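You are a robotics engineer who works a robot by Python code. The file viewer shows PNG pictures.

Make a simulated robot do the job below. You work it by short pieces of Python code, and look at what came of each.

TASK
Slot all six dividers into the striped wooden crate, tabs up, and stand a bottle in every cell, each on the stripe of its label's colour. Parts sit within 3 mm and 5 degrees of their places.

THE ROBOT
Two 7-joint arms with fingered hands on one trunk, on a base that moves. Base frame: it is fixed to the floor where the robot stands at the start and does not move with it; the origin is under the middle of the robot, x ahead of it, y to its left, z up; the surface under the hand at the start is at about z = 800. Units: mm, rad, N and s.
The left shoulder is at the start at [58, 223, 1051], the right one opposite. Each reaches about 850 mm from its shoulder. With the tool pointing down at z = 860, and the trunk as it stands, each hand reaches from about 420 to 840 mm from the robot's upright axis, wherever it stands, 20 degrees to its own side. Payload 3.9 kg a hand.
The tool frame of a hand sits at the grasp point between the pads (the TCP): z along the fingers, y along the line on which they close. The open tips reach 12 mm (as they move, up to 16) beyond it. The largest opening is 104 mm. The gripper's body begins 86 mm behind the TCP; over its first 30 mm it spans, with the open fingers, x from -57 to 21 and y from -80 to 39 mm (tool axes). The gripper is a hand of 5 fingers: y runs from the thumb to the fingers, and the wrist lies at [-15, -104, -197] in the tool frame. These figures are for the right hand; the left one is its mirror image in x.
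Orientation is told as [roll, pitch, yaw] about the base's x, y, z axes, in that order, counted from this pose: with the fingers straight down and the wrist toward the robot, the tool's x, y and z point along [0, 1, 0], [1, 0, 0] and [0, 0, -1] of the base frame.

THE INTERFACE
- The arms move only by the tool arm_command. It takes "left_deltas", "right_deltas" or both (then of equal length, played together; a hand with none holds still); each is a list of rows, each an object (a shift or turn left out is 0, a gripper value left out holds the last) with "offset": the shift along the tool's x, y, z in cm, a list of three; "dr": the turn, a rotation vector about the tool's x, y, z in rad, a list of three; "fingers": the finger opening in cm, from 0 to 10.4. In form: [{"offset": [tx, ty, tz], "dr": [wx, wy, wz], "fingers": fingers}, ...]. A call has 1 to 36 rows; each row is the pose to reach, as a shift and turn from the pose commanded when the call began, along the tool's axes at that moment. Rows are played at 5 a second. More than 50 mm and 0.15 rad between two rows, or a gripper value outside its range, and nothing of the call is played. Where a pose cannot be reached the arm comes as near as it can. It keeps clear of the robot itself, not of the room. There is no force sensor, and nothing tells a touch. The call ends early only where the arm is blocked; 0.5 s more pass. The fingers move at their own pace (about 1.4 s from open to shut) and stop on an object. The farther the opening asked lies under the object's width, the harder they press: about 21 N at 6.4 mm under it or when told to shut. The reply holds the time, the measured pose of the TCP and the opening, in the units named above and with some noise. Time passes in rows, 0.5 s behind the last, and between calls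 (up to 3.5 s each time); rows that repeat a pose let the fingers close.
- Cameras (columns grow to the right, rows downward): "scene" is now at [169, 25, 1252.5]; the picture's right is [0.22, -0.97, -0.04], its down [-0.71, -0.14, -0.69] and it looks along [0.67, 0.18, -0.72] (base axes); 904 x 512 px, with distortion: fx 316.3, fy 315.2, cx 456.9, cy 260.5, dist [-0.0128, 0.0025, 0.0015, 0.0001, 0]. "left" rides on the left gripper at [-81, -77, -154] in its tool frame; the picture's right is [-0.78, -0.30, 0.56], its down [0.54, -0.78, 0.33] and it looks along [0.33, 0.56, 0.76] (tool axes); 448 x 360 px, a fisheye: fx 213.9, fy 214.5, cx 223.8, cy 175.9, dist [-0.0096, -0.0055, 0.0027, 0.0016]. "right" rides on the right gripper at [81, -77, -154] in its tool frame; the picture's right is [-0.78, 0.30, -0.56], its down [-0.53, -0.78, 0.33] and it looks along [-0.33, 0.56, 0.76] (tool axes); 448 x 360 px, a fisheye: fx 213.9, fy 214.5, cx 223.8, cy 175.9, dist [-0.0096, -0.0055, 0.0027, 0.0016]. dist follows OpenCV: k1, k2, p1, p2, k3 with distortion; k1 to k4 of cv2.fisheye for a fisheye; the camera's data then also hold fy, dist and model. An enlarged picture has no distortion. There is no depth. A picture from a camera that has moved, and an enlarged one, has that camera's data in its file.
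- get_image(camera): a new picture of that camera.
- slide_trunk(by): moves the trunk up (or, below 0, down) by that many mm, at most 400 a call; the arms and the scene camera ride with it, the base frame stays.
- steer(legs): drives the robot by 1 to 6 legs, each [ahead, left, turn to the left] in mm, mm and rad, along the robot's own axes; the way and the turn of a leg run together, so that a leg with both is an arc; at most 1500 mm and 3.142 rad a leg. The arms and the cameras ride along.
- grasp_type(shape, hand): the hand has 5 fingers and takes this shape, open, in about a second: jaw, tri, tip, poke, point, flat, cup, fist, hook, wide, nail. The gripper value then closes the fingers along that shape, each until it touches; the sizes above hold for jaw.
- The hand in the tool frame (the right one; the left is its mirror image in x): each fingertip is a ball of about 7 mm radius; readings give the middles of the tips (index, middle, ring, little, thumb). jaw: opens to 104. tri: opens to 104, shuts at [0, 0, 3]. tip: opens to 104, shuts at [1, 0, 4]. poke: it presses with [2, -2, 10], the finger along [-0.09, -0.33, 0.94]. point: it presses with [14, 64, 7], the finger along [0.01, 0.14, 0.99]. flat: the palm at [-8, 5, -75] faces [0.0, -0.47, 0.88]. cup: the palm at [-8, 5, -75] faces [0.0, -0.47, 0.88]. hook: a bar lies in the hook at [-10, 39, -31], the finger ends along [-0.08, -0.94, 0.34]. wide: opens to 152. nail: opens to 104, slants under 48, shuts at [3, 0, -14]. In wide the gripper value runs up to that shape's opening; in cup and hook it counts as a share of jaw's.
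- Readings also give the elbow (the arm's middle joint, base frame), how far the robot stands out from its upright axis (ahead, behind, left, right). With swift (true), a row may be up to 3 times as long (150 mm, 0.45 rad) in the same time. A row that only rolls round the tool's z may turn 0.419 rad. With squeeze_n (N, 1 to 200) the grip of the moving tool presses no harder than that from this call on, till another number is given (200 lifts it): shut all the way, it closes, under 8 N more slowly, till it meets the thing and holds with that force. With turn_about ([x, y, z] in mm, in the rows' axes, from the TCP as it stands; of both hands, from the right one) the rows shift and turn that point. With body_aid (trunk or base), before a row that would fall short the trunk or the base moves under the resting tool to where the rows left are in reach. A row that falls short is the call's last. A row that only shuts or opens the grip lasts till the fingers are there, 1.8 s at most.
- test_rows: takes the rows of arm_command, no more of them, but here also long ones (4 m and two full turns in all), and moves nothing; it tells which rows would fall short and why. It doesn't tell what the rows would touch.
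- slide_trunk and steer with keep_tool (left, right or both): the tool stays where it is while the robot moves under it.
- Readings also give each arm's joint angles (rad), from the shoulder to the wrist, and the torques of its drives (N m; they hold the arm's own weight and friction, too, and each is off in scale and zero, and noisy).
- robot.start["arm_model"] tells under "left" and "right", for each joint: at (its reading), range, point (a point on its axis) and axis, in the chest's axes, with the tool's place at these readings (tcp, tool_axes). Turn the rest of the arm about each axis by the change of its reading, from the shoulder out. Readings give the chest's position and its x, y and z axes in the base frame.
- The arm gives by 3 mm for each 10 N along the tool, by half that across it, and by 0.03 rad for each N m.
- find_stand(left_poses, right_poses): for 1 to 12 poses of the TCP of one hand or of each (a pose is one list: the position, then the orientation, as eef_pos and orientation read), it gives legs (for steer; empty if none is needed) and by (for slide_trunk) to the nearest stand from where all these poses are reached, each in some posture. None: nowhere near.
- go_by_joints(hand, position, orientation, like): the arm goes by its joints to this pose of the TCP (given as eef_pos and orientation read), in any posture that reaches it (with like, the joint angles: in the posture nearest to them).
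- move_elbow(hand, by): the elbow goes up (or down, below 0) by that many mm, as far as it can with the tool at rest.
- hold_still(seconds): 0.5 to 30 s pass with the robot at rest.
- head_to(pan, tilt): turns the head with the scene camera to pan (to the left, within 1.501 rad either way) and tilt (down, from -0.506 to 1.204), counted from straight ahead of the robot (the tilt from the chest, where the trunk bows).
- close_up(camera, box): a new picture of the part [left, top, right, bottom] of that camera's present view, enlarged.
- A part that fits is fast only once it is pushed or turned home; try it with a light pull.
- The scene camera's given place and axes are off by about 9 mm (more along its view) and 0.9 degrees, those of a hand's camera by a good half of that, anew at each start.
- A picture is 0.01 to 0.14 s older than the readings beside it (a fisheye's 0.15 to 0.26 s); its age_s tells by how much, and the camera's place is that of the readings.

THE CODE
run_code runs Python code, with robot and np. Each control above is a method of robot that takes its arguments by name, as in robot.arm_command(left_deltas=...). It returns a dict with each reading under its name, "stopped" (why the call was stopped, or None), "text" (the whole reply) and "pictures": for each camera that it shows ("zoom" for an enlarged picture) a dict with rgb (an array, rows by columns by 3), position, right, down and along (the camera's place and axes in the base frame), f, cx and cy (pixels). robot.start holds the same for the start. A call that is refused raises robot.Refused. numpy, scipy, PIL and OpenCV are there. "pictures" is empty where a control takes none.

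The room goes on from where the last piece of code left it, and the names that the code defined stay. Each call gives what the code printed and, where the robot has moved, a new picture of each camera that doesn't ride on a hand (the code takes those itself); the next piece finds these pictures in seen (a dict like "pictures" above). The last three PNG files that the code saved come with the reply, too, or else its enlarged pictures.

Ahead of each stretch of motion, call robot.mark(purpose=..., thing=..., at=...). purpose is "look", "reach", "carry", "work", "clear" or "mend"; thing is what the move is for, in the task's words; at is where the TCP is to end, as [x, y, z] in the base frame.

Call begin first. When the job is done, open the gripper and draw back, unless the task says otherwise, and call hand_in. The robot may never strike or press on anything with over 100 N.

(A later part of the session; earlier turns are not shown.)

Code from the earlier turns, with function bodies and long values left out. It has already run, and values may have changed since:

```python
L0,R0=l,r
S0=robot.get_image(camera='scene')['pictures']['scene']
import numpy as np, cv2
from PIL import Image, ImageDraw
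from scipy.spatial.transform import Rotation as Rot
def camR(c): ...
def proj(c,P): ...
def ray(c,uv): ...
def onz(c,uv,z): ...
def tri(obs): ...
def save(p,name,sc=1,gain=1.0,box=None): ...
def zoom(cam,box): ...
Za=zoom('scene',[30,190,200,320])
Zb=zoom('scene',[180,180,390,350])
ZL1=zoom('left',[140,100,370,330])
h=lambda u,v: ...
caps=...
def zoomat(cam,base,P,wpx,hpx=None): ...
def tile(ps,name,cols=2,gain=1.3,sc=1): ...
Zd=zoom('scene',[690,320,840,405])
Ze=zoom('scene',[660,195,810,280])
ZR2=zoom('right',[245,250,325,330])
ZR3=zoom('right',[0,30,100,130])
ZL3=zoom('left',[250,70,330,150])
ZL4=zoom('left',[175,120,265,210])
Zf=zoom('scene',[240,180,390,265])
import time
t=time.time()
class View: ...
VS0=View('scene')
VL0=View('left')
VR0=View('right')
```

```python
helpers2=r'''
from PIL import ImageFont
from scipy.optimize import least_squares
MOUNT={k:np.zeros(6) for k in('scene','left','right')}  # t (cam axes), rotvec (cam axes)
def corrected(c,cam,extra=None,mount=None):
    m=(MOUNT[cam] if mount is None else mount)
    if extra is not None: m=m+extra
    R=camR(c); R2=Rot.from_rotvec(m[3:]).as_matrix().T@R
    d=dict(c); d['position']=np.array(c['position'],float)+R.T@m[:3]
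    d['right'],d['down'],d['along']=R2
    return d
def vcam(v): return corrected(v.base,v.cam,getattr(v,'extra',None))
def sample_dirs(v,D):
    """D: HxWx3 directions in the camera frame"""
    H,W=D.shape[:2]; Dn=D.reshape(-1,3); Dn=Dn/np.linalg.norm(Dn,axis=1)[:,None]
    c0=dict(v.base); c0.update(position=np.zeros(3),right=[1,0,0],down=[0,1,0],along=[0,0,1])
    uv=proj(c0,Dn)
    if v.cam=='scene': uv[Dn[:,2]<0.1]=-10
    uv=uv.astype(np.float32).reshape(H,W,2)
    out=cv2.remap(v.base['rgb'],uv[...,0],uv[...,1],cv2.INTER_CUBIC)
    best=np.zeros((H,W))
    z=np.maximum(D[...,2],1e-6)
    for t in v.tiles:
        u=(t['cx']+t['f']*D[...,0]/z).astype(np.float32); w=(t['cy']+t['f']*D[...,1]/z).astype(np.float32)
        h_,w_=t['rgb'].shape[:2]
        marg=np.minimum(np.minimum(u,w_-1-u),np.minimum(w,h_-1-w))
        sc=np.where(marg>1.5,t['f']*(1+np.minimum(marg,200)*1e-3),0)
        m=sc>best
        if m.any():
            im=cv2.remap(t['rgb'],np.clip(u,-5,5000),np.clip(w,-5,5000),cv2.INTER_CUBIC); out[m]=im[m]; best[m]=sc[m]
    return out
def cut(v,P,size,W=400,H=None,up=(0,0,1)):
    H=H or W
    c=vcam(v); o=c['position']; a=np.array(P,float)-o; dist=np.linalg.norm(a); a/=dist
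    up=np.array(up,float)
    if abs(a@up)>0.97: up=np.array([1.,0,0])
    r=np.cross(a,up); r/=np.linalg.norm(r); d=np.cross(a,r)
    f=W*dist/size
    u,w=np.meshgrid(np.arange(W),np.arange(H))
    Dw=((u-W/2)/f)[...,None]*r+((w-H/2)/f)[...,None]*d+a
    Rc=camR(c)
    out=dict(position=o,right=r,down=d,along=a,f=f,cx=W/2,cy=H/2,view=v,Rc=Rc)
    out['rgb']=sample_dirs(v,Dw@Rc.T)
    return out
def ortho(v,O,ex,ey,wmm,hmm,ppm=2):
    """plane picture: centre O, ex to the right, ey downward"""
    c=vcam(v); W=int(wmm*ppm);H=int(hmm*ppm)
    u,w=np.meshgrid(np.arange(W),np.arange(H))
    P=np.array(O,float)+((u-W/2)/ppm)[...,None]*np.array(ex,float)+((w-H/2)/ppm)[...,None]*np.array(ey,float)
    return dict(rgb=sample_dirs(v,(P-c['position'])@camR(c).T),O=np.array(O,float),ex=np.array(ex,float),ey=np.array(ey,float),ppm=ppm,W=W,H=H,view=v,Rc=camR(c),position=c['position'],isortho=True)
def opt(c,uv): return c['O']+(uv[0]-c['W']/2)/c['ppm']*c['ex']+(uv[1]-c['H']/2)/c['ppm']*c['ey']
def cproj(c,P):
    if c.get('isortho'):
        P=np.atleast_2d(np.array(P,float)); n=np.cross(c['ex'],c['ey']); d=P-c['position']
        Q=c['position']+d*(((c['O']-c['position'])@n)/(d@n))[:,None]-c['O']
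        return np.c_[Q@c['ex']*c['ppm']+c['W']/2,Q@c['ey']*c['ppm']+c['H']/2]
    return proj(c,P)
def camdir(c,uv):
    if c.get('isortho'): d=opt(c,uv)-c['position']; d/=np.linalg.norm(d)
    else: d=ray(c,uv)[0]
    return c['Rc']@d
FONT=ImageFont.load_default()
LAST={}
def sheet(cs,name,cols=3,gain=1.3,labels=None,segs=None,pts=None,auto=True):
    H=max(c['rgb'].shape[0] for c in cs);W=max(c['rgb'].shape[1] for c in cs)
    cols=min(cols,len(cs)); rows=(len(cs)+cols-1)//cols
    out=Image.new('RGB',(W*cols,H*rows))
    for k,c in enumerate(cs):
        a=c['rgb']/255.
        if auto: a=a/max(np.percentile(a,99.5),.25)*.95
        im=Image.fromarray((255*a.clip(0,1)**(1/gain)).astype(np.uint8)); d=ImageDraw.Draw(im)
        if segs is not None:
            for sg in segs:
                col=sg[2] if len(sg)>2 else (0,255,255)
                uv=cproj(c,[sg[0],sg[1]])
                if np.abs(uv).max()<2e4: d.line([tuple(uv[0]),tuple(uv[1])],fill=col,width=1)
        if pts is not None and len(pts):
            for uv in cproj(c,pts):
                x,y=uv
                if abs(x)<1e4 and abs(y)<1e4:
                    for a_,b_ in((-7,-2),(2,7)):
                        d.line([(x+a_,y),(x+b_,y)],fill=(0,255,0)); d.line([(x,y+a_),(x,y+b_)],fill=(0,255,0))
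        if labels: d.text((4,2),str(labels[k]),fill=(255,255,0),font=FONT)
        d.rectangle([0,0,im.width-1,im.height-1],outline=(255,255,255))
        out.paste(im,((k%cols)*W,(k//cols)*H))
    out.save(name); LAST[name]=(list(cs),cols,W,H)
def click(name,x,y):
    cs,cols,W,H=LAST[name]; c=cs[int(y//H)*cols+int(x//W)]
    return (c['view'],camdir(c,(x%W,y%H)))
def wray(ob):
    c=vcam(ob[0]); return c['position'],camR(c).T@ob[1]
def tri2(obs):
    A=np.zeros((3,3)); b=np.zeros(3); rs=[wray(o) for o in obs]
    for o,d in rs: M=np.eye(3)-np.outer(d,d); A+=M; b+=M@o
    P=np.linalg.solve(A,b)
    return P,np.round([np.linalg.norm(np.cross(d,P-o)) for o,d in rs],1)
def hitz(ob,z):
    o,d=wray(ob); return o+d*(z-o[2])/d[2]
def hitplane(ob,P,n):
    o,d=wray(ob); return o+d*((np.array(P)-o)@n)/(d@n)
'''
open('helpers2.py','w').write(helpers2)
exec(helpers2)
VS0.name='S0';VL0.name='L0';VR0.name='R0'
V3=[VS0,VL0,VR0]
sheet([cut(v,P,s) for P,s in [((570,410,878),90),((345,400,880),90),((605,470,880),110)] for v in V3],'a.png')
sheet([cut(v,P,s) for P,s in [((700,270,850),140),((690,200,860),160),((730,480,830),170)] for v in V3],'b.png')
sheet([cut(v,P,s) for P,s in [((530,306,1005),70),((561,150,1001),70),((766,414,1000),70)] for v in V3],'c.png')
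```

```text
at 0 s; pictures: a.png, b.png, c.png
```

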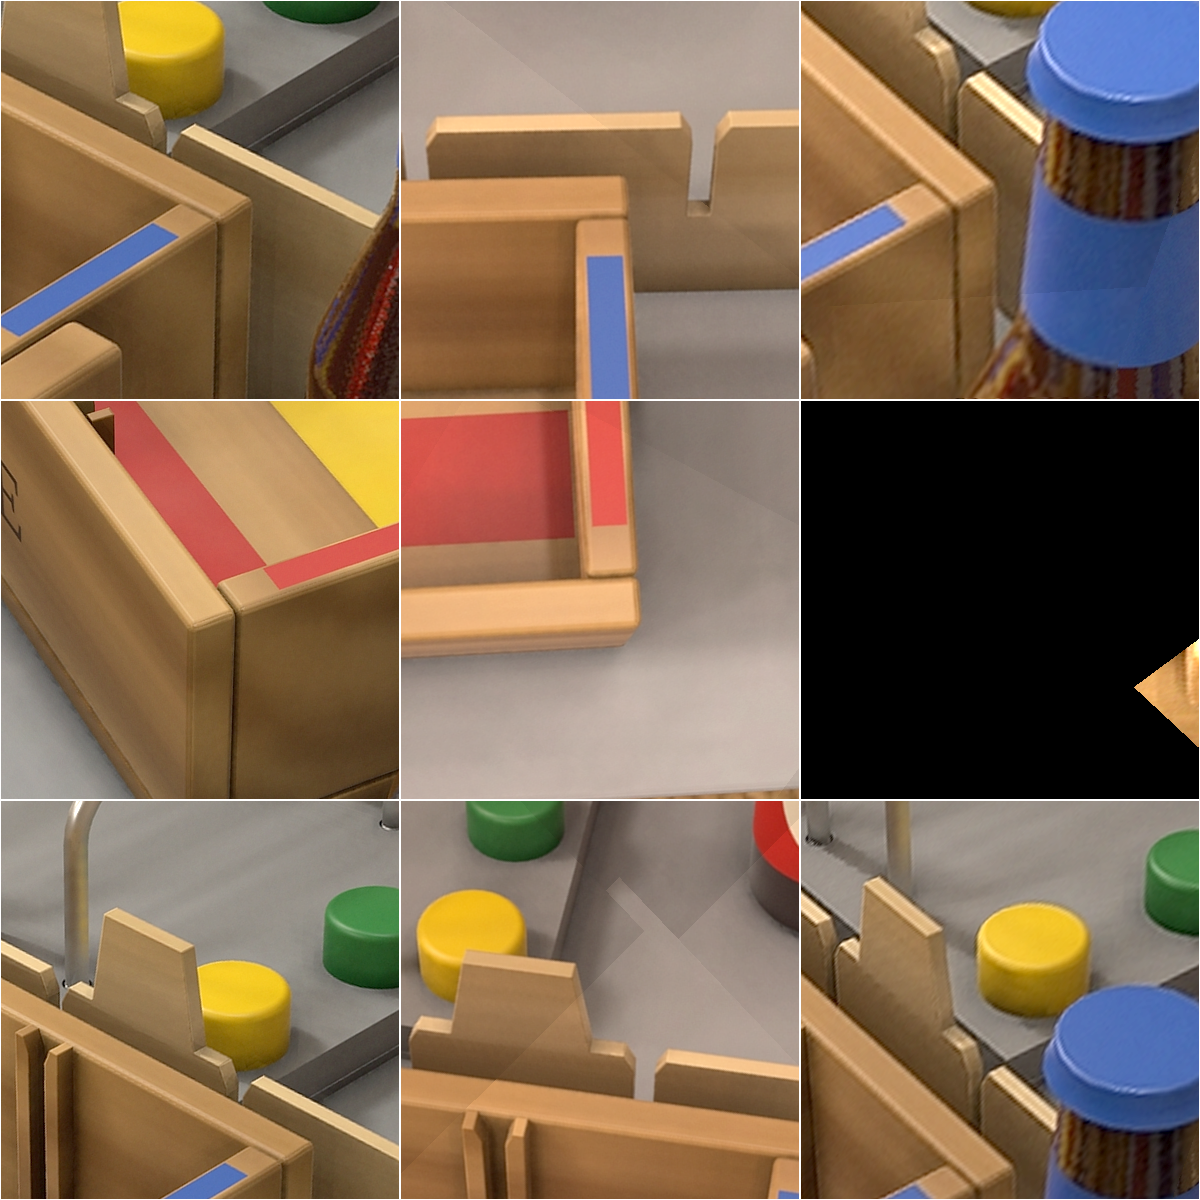

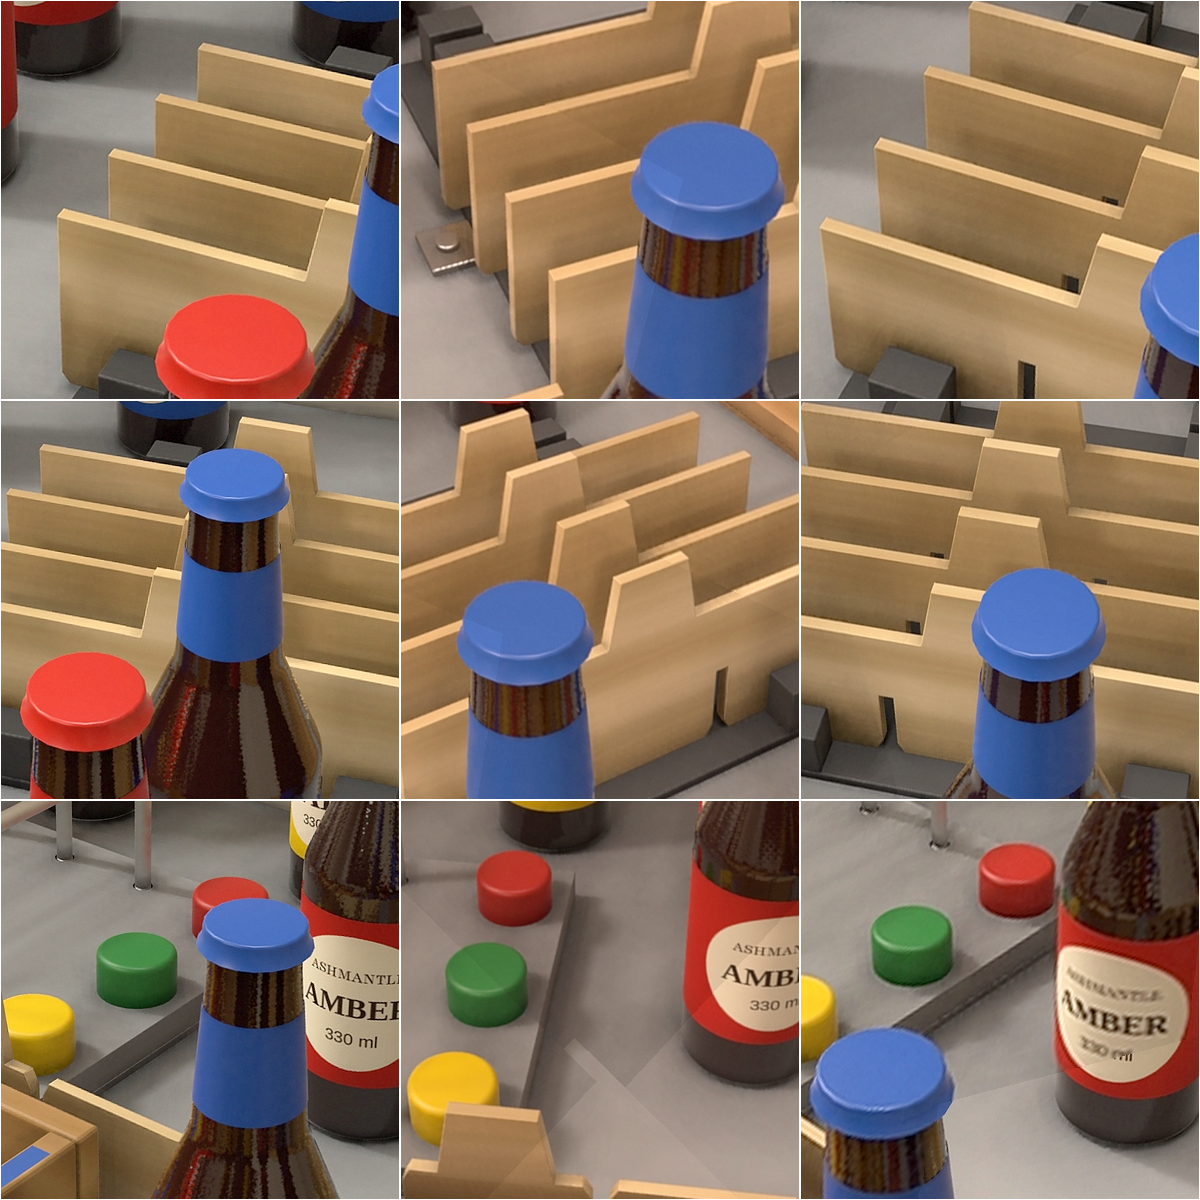

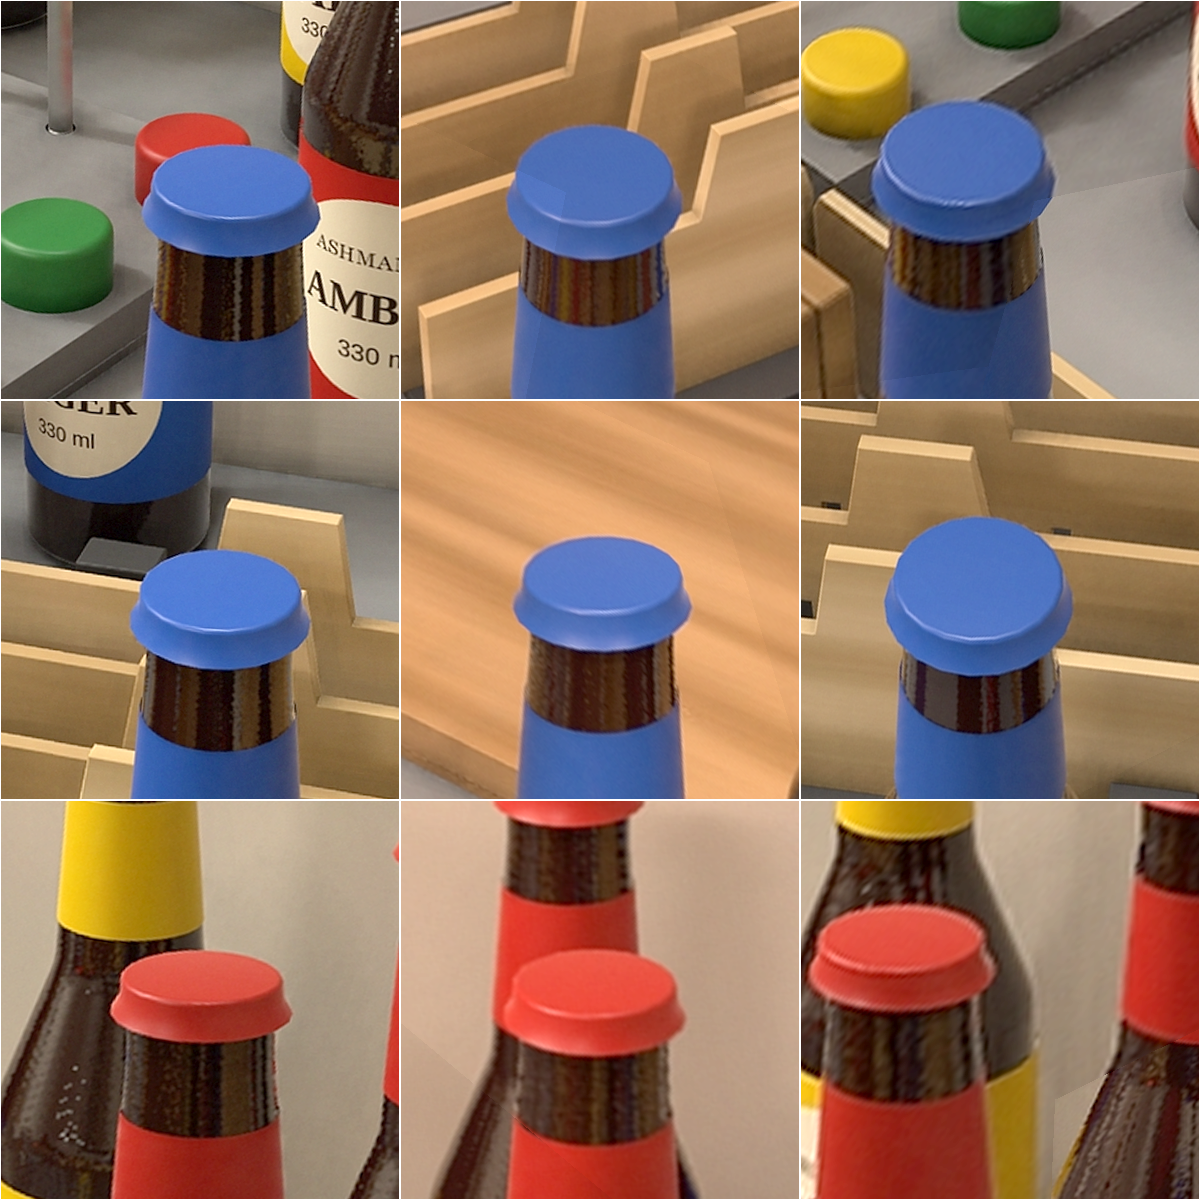

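```python
OBS={}
def mark(name,d):
    for k,l in d.items():
        for xy in l:
            ob=click(name,*xy)
            OBS.setdefault(k,[]); OBS[k]=[o for o in OBS[k] if o[0] is not ob[0]]+[ob]
mark('a.png',{'cr_Rb_bi':[(159,223),(587,256),(887,205)],'cr_Rb_bo':[(179,237),(622,256),(906,220)],
 'cr_Rr_fi':[(264,568),(591,526)],'cr_Rr_fo':[(278,589),(626,525)],
 'L1_tab_fl':[(105,914),(463,961),(864,884)],'L1_tab_fr':[(185,951),(574,976),(929,938)],'L1_tab_br':[(194,944),(575,964),(941,928)]})
mark('b.png',{'D1_l':[(58,217),(554,281),(821,227)],'D2_l':[(108,157),(511,204),(875,146)],'D3_l':[(155,102),(472,133),(924,74)],'D4_l':[(198,51),(437,69),(970,10)],
 'D1_tl':[(155,576),(617,579),(931,594)],'D4_tl':[(239,424),(464,433)],'D4_tr':[(308,433),(529,415)],'D2_tl':[(557,521),(958,516)],'D2_tr':[(629,507),(1039,527)],'D3_tl':[(507,477),(982,447)],'D3_tr':[(578,457),(1059,457)],
 'knobG':[(137,955),(486,968),(911,931)],'knobR':[(514,873),(1017,865)]})
mark('c.png',{'B1':[(231,180),(595,172),(962,154)],'B2':[(220,589),(602,572),(978,578)],'R3':[(201,976),(594,977),(902,934)]})
for k,o in OBS.items(): print(k,*tri2(o))
hs=[onz(S0,uv,812) for uv in [(598,404),(728,427),(544,331),(585,289),(545,245),(557,177)]]
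print(np.array(hs))
sheet([cut(v,P,s) for P,s in [((451,152,1004),70),((350,167,1005),70),((365,285,1005),70)] for v in V3],'a.png')
sheet([cut(v,P,s) for P,s in [((387,46,1004),60),((567,44,1000),70),(hs[0],60),(hs[1],60),(hs[2],60),(hs[5],80)] for v in (VS0,VR0)],'b.png',cols=4)
sheet([cut(v,P,s) for P,s in [((350,760,880),110),((440,765,880),130),((560,600,870),130),((340,560,870),160)] for v in (VS0,VL0)],'c.png',cols=4)
```

```text
cr_Rb_bi [548.1 410.9 885.2] [7.3 1.7 6.5]
cr_Rb_bo [547.9 403.8 885.6] [6.9 1.4 6.3]
cr_Rr_fi [361.7 402.  881.7] [0.2 0.2]
cr_Rr_fo [361.7 394.2 881.7] [0.1 0.1]
L1_tab_fl [588.3 500.8 904.6] [8.1 1.9 6.6]
L1_tab_fr [590.9 472.  903.3] [7.9 1.7 6.5]
L1_tab_br [595.1 472.8 903.8] [7.9 1.6 6.6]
D1_l [647.8 303.6 868.6] [5.7 0.6 5.8]
D2_l [688.3 305.7 868.2] [5.9 0.3 6.2]
D3_l [729.1 307.6 867.6] [6.4 0.5 6.7]
D4_l [770.1 309.4 866.9] [6.4 0.7 6.7]
D1_tl [656.5 211.1 894.8] [5.2 2.6 5.4]
D4_tl [785.9 213.9 887.9] [1.4 1.4]
D4_tr [785.7 182.8 888.5] [0.8 0.8]
D2_tl [691.5 216.9 902.5] [1.3 1.3]
D2_tr [693.6 185.8 899.6] [1.1 1.1]
D3_tl [731.7 219.2 900.9] [0.2 0.2]
D3_tr [732.2 187.7 901.3] [1.3 1.3]
knobG [733.2 528.8 836.9] [8.8 1.5 7.5]
knobR [791.4 531.2 846.1] [0.6 0.6]
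B1 [ 529.2  306.4 1012.1] [6.7 0.8 6.3]
B2 [ 561.1  149.8 1005.3] [3.8 1.1 4.1]
R3 [ 750.6  413.9 1012.7] [9.2 1.5 8.9]
[[ 353.4 -108.1  812. ]
 [ 358.3 -263.8  812. ]
 [ 450.9  -33.9  812. ]
 [ 549.8  -99.8  812. ]
 [ 649.1  -27.9  812. ]
 [ 907.3  -47.9  812. ]]
at 0 s; pictures: a.png, b.png, c.png
```

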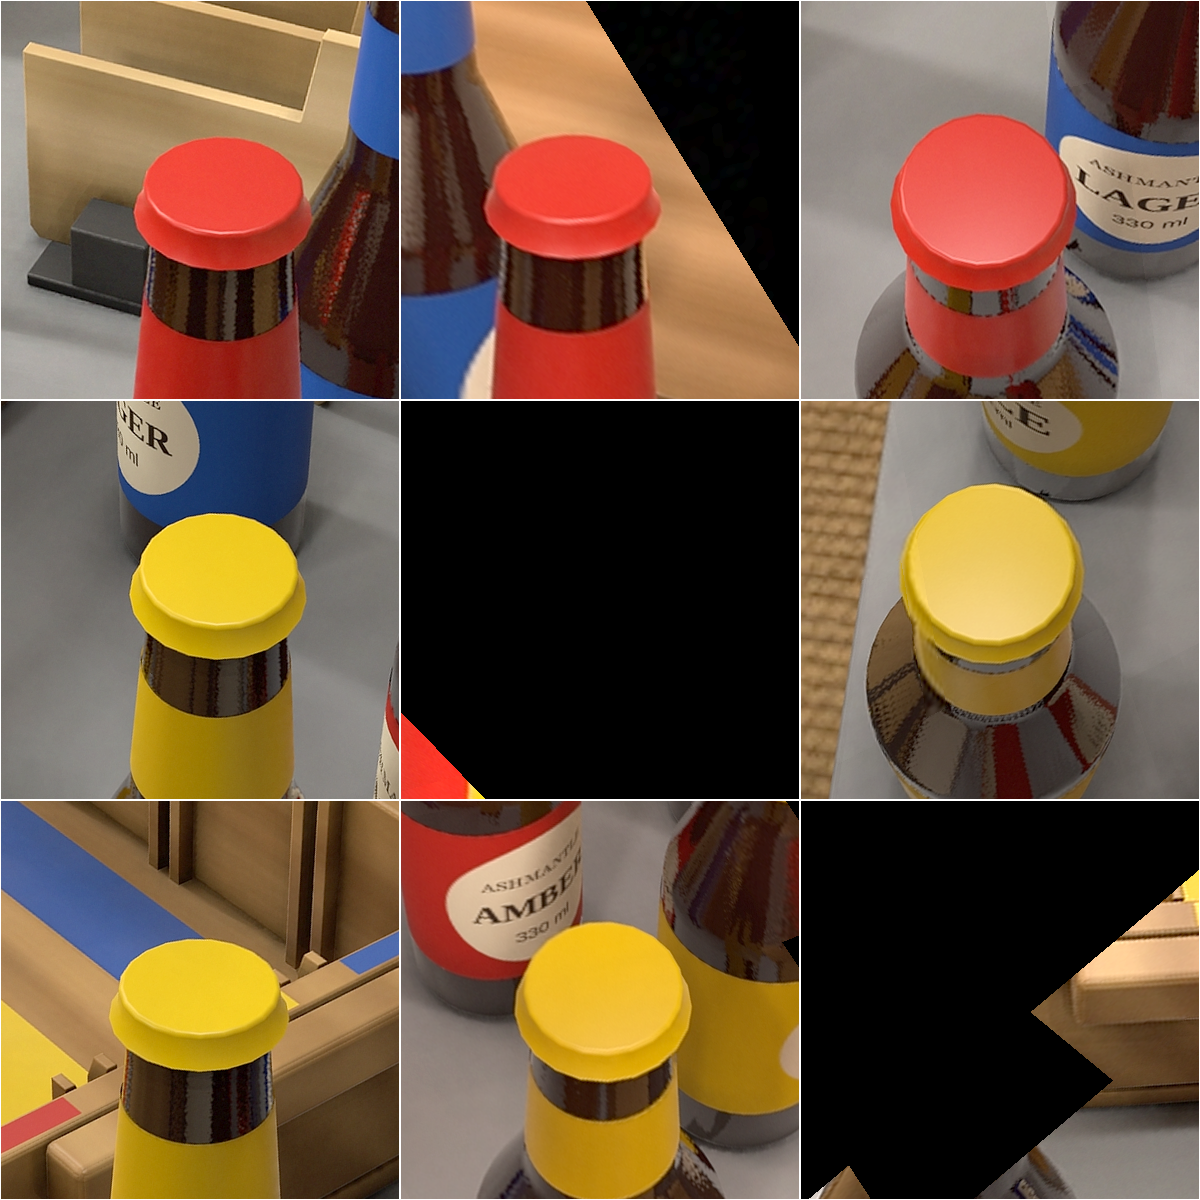

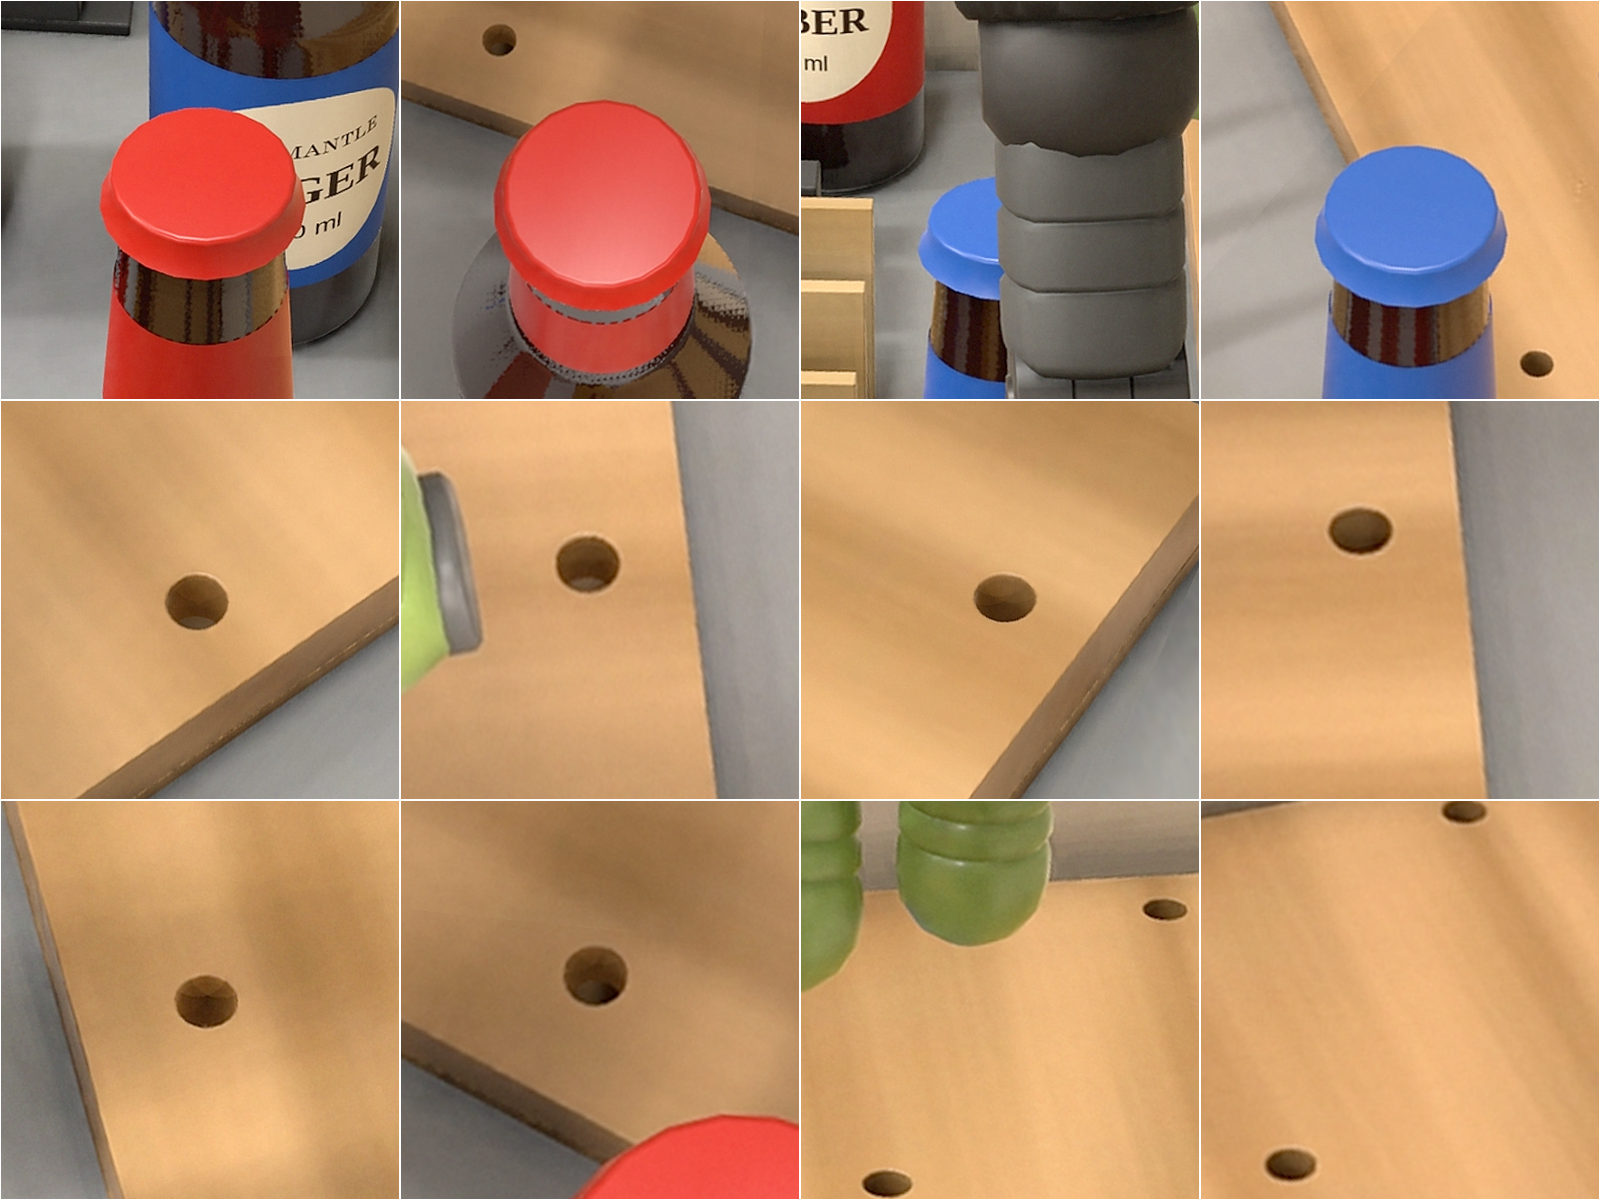

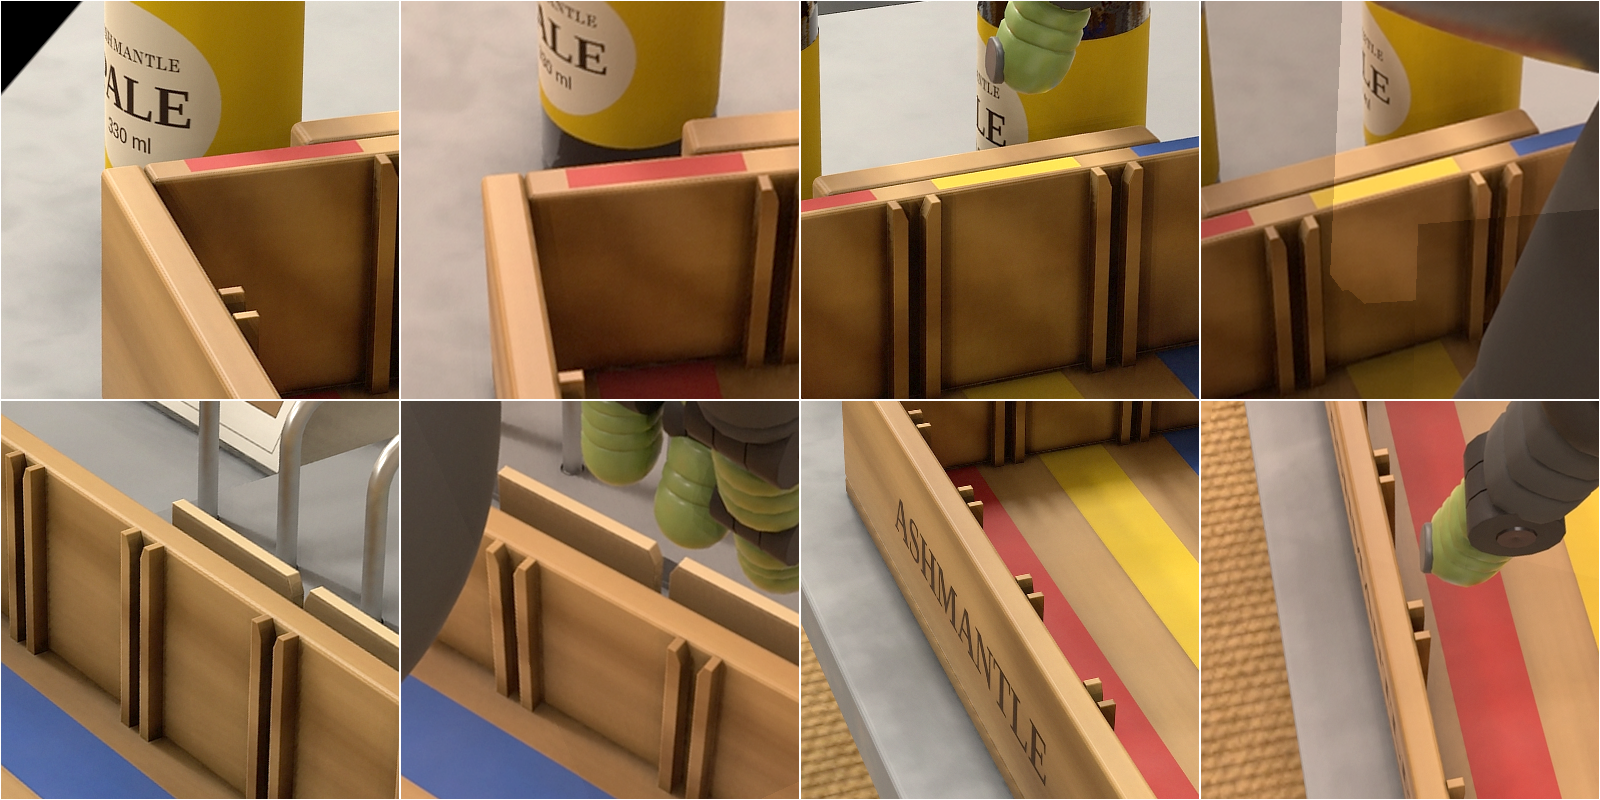

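```python
mark('a.png',{'R1':[(223,185),(572,177),(984,188)],'Y2':[(219,570),(992,563)],'Y1':[(200,987),(604,987)]})
mark('b.png',{'R2':[(203,175),(603,192)],'B3':[(1412,208)],'h0':[(197,602),(588,564)],'h1':[(1005,599),(1360,530)],'h2':[(206,1001),(595,976)],'h5':[(887,1184),(1290,1165)],'h6':[(1165,910),(1464,811)]})
mark('c.png',{'cr_Lr_fi':[(193,171),(570,188)],'cr_Lr_fo':[(183,160),(567,169)],'cr_Lr_bi':[(364,152),(748,168)],'cr_Lr_bo':[(356,141),(743,153)],
  'cr_Ly_fi':[(940,189),(1317,207)],'cr_Ly_bi':[(1081,167),(1464,171)],'cr_Lb_fi':[(1137,158),(1520,157)],'L1_l_f':[(173,506),(500,475)]})
CAPS=['Y1','Y2','Y3','Y4','Y5','R1','R2','R3','R4','R5','B1','B2','B3','B4','B5']
def zgroup(k):
    if k in CAPS: return 'cap'
    if k.startswith('cr_'): return 'rim'
    if k[0]=='h' and k[1].isdigit(): return 'board'
    if k[0]=='D' and k[2:] in('_l','_r'): return 'dtop'
    if k[0]=='D' and k[2:4]=='_t': return 'dtab'
    if k.startswith('L1_tab') or k.startswith('L2_tab'): return 'ltab'
    if k.startswith('knob'): return 'knob'
    if k.startswith('fl_'): return 'floor'
    return None
PTS={};ZG={}
def BA(verbose=True,pose_sig=(0.6,0.0012),extra_res=None):
    from scipy.sparse import lil_matrix
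    keys=[k for k,o in OBS.items() if len(o)>=2 or (zgroup(k) in ZG)]
    views=[]
    for k in keys:
        for o in OBS[k]:
            if not any(o[0] is v for v in views): views.append(o[0])
    cams=['scene','left','right']
    groups=sorted({zgroup(k) for k in keys}-{None})
    P0=[]
    for k in keys:
        g=zgroup(k)
        P0.append(PTS[k] if k in PTS else (hitz(OBS[k][0],ZG[g]) if g in ZG else tri2(OBS[k])[0]))
    P0=np.array(P0)
    z0=[np.median([p[2] for k,p in zip(keys,P0) if zgroup(k)==g]) for g in groups]
    x0=np.r_[np.concatenate([MOUNT[c] for c in cams]),np.concatenate([getattr(v,'extra',None) if getattr(v,'extra',None) is not None else np.zeros(6) for v in views]),P0.ravel(),z0]
    nv=len(views); ip=18+6*nv; iz=ip+3*len(keys)
    vi=[];pi=[];dd=[]
    for j,k in enumerate(keys):
        for o in OBS[k]: vi.append([i for i,v in enumerate(views) if v is o[0]][0]);pi.append(j);dd.append(o[1])
    vi=np.array(vi);pi=np.array(pi);dd=np.array(dd)
    Rn=np.array([camR(v.base) for v in views]);On=np.array([v.base['position'] for v in views],float);ci=np.array([cams.index(v.cam) for v in views])
    e1=np.cross(dd,[0,1,0]);e1/=np.linalg.norm(e1,axis=1)[:,None];e2=np.cross(dd,e1)
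    sm=np.r_[[4.5,4.5,7,.009,.009,.009],[3,3,4,.0055,.0055,.0055],[3,3,4,.0055,.0055,.0055]]
    sv=np.concatenate([np.r_[[pose_sig[0]*getattr(v,'loose',1)]*3,[pose_sig[1]*getattr(v,'loose',1)]*3] for v in views])
    gi=[(j,groups.index(zgroup(k))) for j,k in enumerate(keys) if zgroup(k)]
    gj=np.array([a for a,b in gi]);gg=np.array([b for a,b in gi])
    def geo(x):
        m=x[:18].reshape(3,6)[ci]+x[18:ip].reshape(nv,6); P=x[ip:iz].reshape(-1,3)
        R2=np.einsum('nji,njk->nik',Rot.from_rotvec(m[:,3:]).as_matrix(),Rn); O=On+np.einsum('nji,nj->ni',Rn,m[:,:3])
        q=np.einsum('nij,nj->ni',R2[vi],P[pi]-O[vi])
        return np.c_[(q*e1).sum(1),(q*e2).sum(1)],np.linalg.norm(q,axis=1),P
    def res(x):
        r,dist,P=geo(x)
        out=[(r/(0.15+0.0004*dist)[:,None]).ravel(),x[:18]/sm,x[18:ip]/sv,(P[gj,2]-x[iz:][gg])/0.25]
        if extra_res: out.append(extra_res(dict(zip(keys,P)),dict(zip(groups,x[iz:]))))
        return np.concatenate(out)
    xs=np.ones_like(x0); xs[:18]=np.tile([1,1,1,.002,.002,.002],3); xs[18:ip]=np.tile([1,1,1,.002,.002,.002],nv)
    s=least_squares(res,x0,x_scale=xs,loss='soft_l1',f_scale=2.0)
    x=s.x; C=np.linalg.inv(s.jac.T@s.jac); sd=np.sqrt(np.diag(C))
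    for i,c in enumerate(cams): MOUNT[c]=x[6*i:6*i+6]
    for i,v in enumerate(views): v.extra=x[18+6*i:24+6*i]
    r,dist,P=geo(x)
    for j,k in enumerate(keys): PTS[k]=P[j]
    for g,z in zip(groups,x[iz:]): ZG[g]=z
    rn=np.linalg.norm(r,axis=1)
    print('rms',np.sqrt((rn**2).mean()).round(2),'bad',[(keys[pi[i]],views[vi[i]].name,round(rn[i],1)) for i in np.where(rn>1.0)[0]])
    for i,c in enumerate(cams): print(c,MOUNT[c][:3],np.degrees(MOUNT[c][3:]).round(2).tolist(),'sd',sd[6*i:6*i+3],np.degrees(sd[6*i+3:6*i+6]).round(2).tolist())
    print({g:round(z,1) for g,z in ZG.items()})
    if verbose:
        for j,k in enumerate(keys): print(k,P[j],sd[ip+3*j:ip+3*j+3])
        for v in views: print(v.name,v.extra[:3],np.degrees(v.extra[3:]).round(2).tolist())
BA()
```

```text
rms 0.49 bad [('D1_tl', 'L0', np.float64(1.7)), ('D2_tl', 'L0', np.float64(2.3)), ('D2_tl', 'R0', np.float64(1.7)), ('D3_tl', 'R0', np.float64(1.1))]
scene [-2.  -3.8 -3. ] [0.14, 0.02, -1.28] sd [3.1 2.7 3.5] [0.09, 0.18, 0.18]
left [ 1.1  1.  -6.3] [0.15, 0.45, -0.16] sd [2.6 2.5 3.8] [0.15, 0.13, 0.19]
right [-1.1 -0.9  7.6] [-0.22, 0.16, 0.11] sd [2.4 2.2 3.7] [0.15, 0.14, 0.18]
{'board': np.float64(820.4), 'cap': np.float64(1015.1), 'dtab': np.float64(905.1), 'dtop': np.float64(876.2), 'knob': np.float64(837.9), 'ltab': np.float64(902.4), 'rim': np.float64(886.8)}
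cr_Rb_bi [545.9 406.3 886.7] [4.6 3.4 6.1]
cr_Rb_bo [546.  399.2 886.9] [4.6 3.3 6.1]
cr_Rr_fi [356.3 396.7 886.9] [3.  3.2 6.1]
cr_Rr_fo [356.4 389.  886.9] [3.  3.1 6.1]
L1_tab_fl [588.3 498.6 902.4] [5.2 4.4 5.9]
L1_tab_fr [590.  468.8 902.4] [5.2 4.1 5.9]
L1_tab_br [594.4 469.8 902.5] [5.2 4.1 5.9]
D1_l [640.7 298.2 876.2] [5.6 2.7 6.2]
D2_l [679.8 300.3 876.2] [6.1 2.8 6.2]
D3_l [719.2 302.2 876.2] [6.6 2.8 6.2]
D4_l [758.5 303.9 876.2] [7.1 2.9 6.2]
D1_tl [646.7 207.6 905.1] [5.7 2.5 5.9]
D4_tl [764.8 214.2 905. ] [7.2 2.7 5.9]
D4_tr [765.5 184.  905.1] [7.2 2.8 5.9]
D2_tl [687.6 210.7 905.1] [6.2 2.6 5.9]
D2_tr [687.4 179.7 905. ] [6.2 2.6 5.9]
D3_tl [726.2 212.6 905. ] [6.7 2.6 5.9]
D3_tr [726.5 181.4 905.2] [6.7 2.7 5.9]
knobG [729.8 524.1 837.8] [6.9 4.9 6.7]
knobR [799.2 527.9 837.9] [7.8 5.  6.7]
B1 [ 525.8  301.9 1015.2] [4.3 2.5 4.6]
B2 [ 552.2  148.2 1015. ] [4.6 2.5 4.6]
R3 [ 744.2  409.7 1015.1] [6.9 3.7 4.7]
R1 [ 449.7  149.9 1015. ] [3.5 2.3 4.6]
Y2 [ 353.1  166.9 1015. ] [2.8 2.2 4.6]
Y1 [ 358.9  281.2 1015.1] [2.9 2.3 4.6]
R2 [ 389.3   47.5 1015. ] [3.1 3.1 4.6]
h0 [ 358.6 -109.   820.4] [3.1 4.9 6.9]
h1 [ 366.6 -267.4  820.4] [3.4 6.9 6.9]
h2 [454.1 -34.6 820.4] [3.7 4.  6.9]
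h5 [849.2 -14.2 820.4] [8.5 4.4 6.9]
h6 [951.3 -78.4 820.4] [9.9 5.2 6.9]
cr_Lr_fi [337.5 753.6 886.9] [3.5 7.6 6.1]
cr_Lr_fo [337.  761.4 886.8] [3.5 7.7 6.1]
cr_Lr_bi [386.8 757.  886.8] [3.7 7.6 6.1]
cr_Lr_bo [386.4 763.5 886.8] [3.7 7.7 6.1]
cr_Ly_fi [407.5 757.8 886.9] [3.9 7.6 6.1]
cr_Ly_bi [457.3 759.6 886.8] [4.2 7.6 6.1]
cr_Lb_fi [477.3 760.4 886.8] [4.4 7.6 6.1]
L1_l_f [579.8 659.3 871.5] [5.4 6.4 6.4]
S0 [-0.  -0.1 -0. ] [0.0, 0.0, -0.01]
L0 [ 0.   0.  -0.1] [0.01, 0.02, -0.01]
R0 [-0.  -0.   0.1] [-0.01, 0.01, 0.01]
at 0 s; pictures: none, as the robot has not moved
```

```python
robot.mark(purpose='look',thing='striped wooden crate',at=[395.5,486.8,1053.2])
RD=robot.head_to(pan=0.95,tilt=0.62)
print(RD['text'])
VS1=View('scene');VS1.name='S1'
VS1.cover([150,70,800,440]);print(len(VS1.tiles))
save(VS1.base,'a.png',1.5,gain=1.3)
sheet([cut(VS1,P,s) for P,s in [((546,403,887),90),((356,393,887),90),((590,484,890),110),((365,757,887),110),((450,760,887),130),((560,620,880),130),((680,280,876),150),((526,302,1015),70),((359,281,1015),70),((744,410,1015),70),((552,148,1015),70),((450,150,1015),70)]],'b.png',cols=4)
sheet([cut(VS1,(700,650,880),420,900,600)],'c.png')
```

```text
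clock: 1.5
left_eef_pos: [395.2, 486.5, 1053.1]
left_orientation: [-0.001, 0.001, 0.0]
left_grip_width: 103.7
left_shape: jaw
left_fingertips: [[-6.0, 58.1, 3.1], [10.8, 58.4, 3.4], [28.9, 59.6, 0.0], [42.9, 56.7, -19.8], [0.2, -58.6, 2.0]]
left_joint angles: [0.473, 1.492, 0.471, 1.845, 1.534, -1.717, 0.239]
left_joint torques: [4.52, 11.29, 5.11, -1.52, -0.21, 0.77, -0.09]
left_elbow: [78.9, 547.9, 1040.0]
right_eef_pos: [436.5, 24.6, 1079.1]
right_orientation: [-0.002, 0.001, 0.0]
right_grip_width: 103.7
right_shape: jaw
right_fingertips: [[7.1, 57.5, 3.3], [-10.6, 59.4, 3.9], [-27.7, 59.7, -0.4], [-42.9, 56.8, -18.7], [-0.2, -59.0, 2.4]]
right_joint angles: [2.094, 0.213, -1.192, 1.799, -1.789, 1.932, -1.651]
right_joint torques: [13.66, 1.04, 5.9, -2.2, -0.82, 0.04, 0.07]
right_elbow: [361.1, -274.2, 1169.2]
trunk travel left (down, up): [-175.0, 216.0]
robot x, y, heading: [0.1, -1.3, -0.0]
stands out: [512.0, 424.0, 613.0, 335.0]
chest position: [19.1, 3.1, 1056.4]
chest axes: [[0.9859, -0.0004, -0.1676], [0.0, 1.0, -0.0022], [0.1676, 0.0022, 0.9859]]
head pan, tilt: [0.951, 0.618]
25
at 1 s; pictures: scene, a.png, b.png, c.png
```

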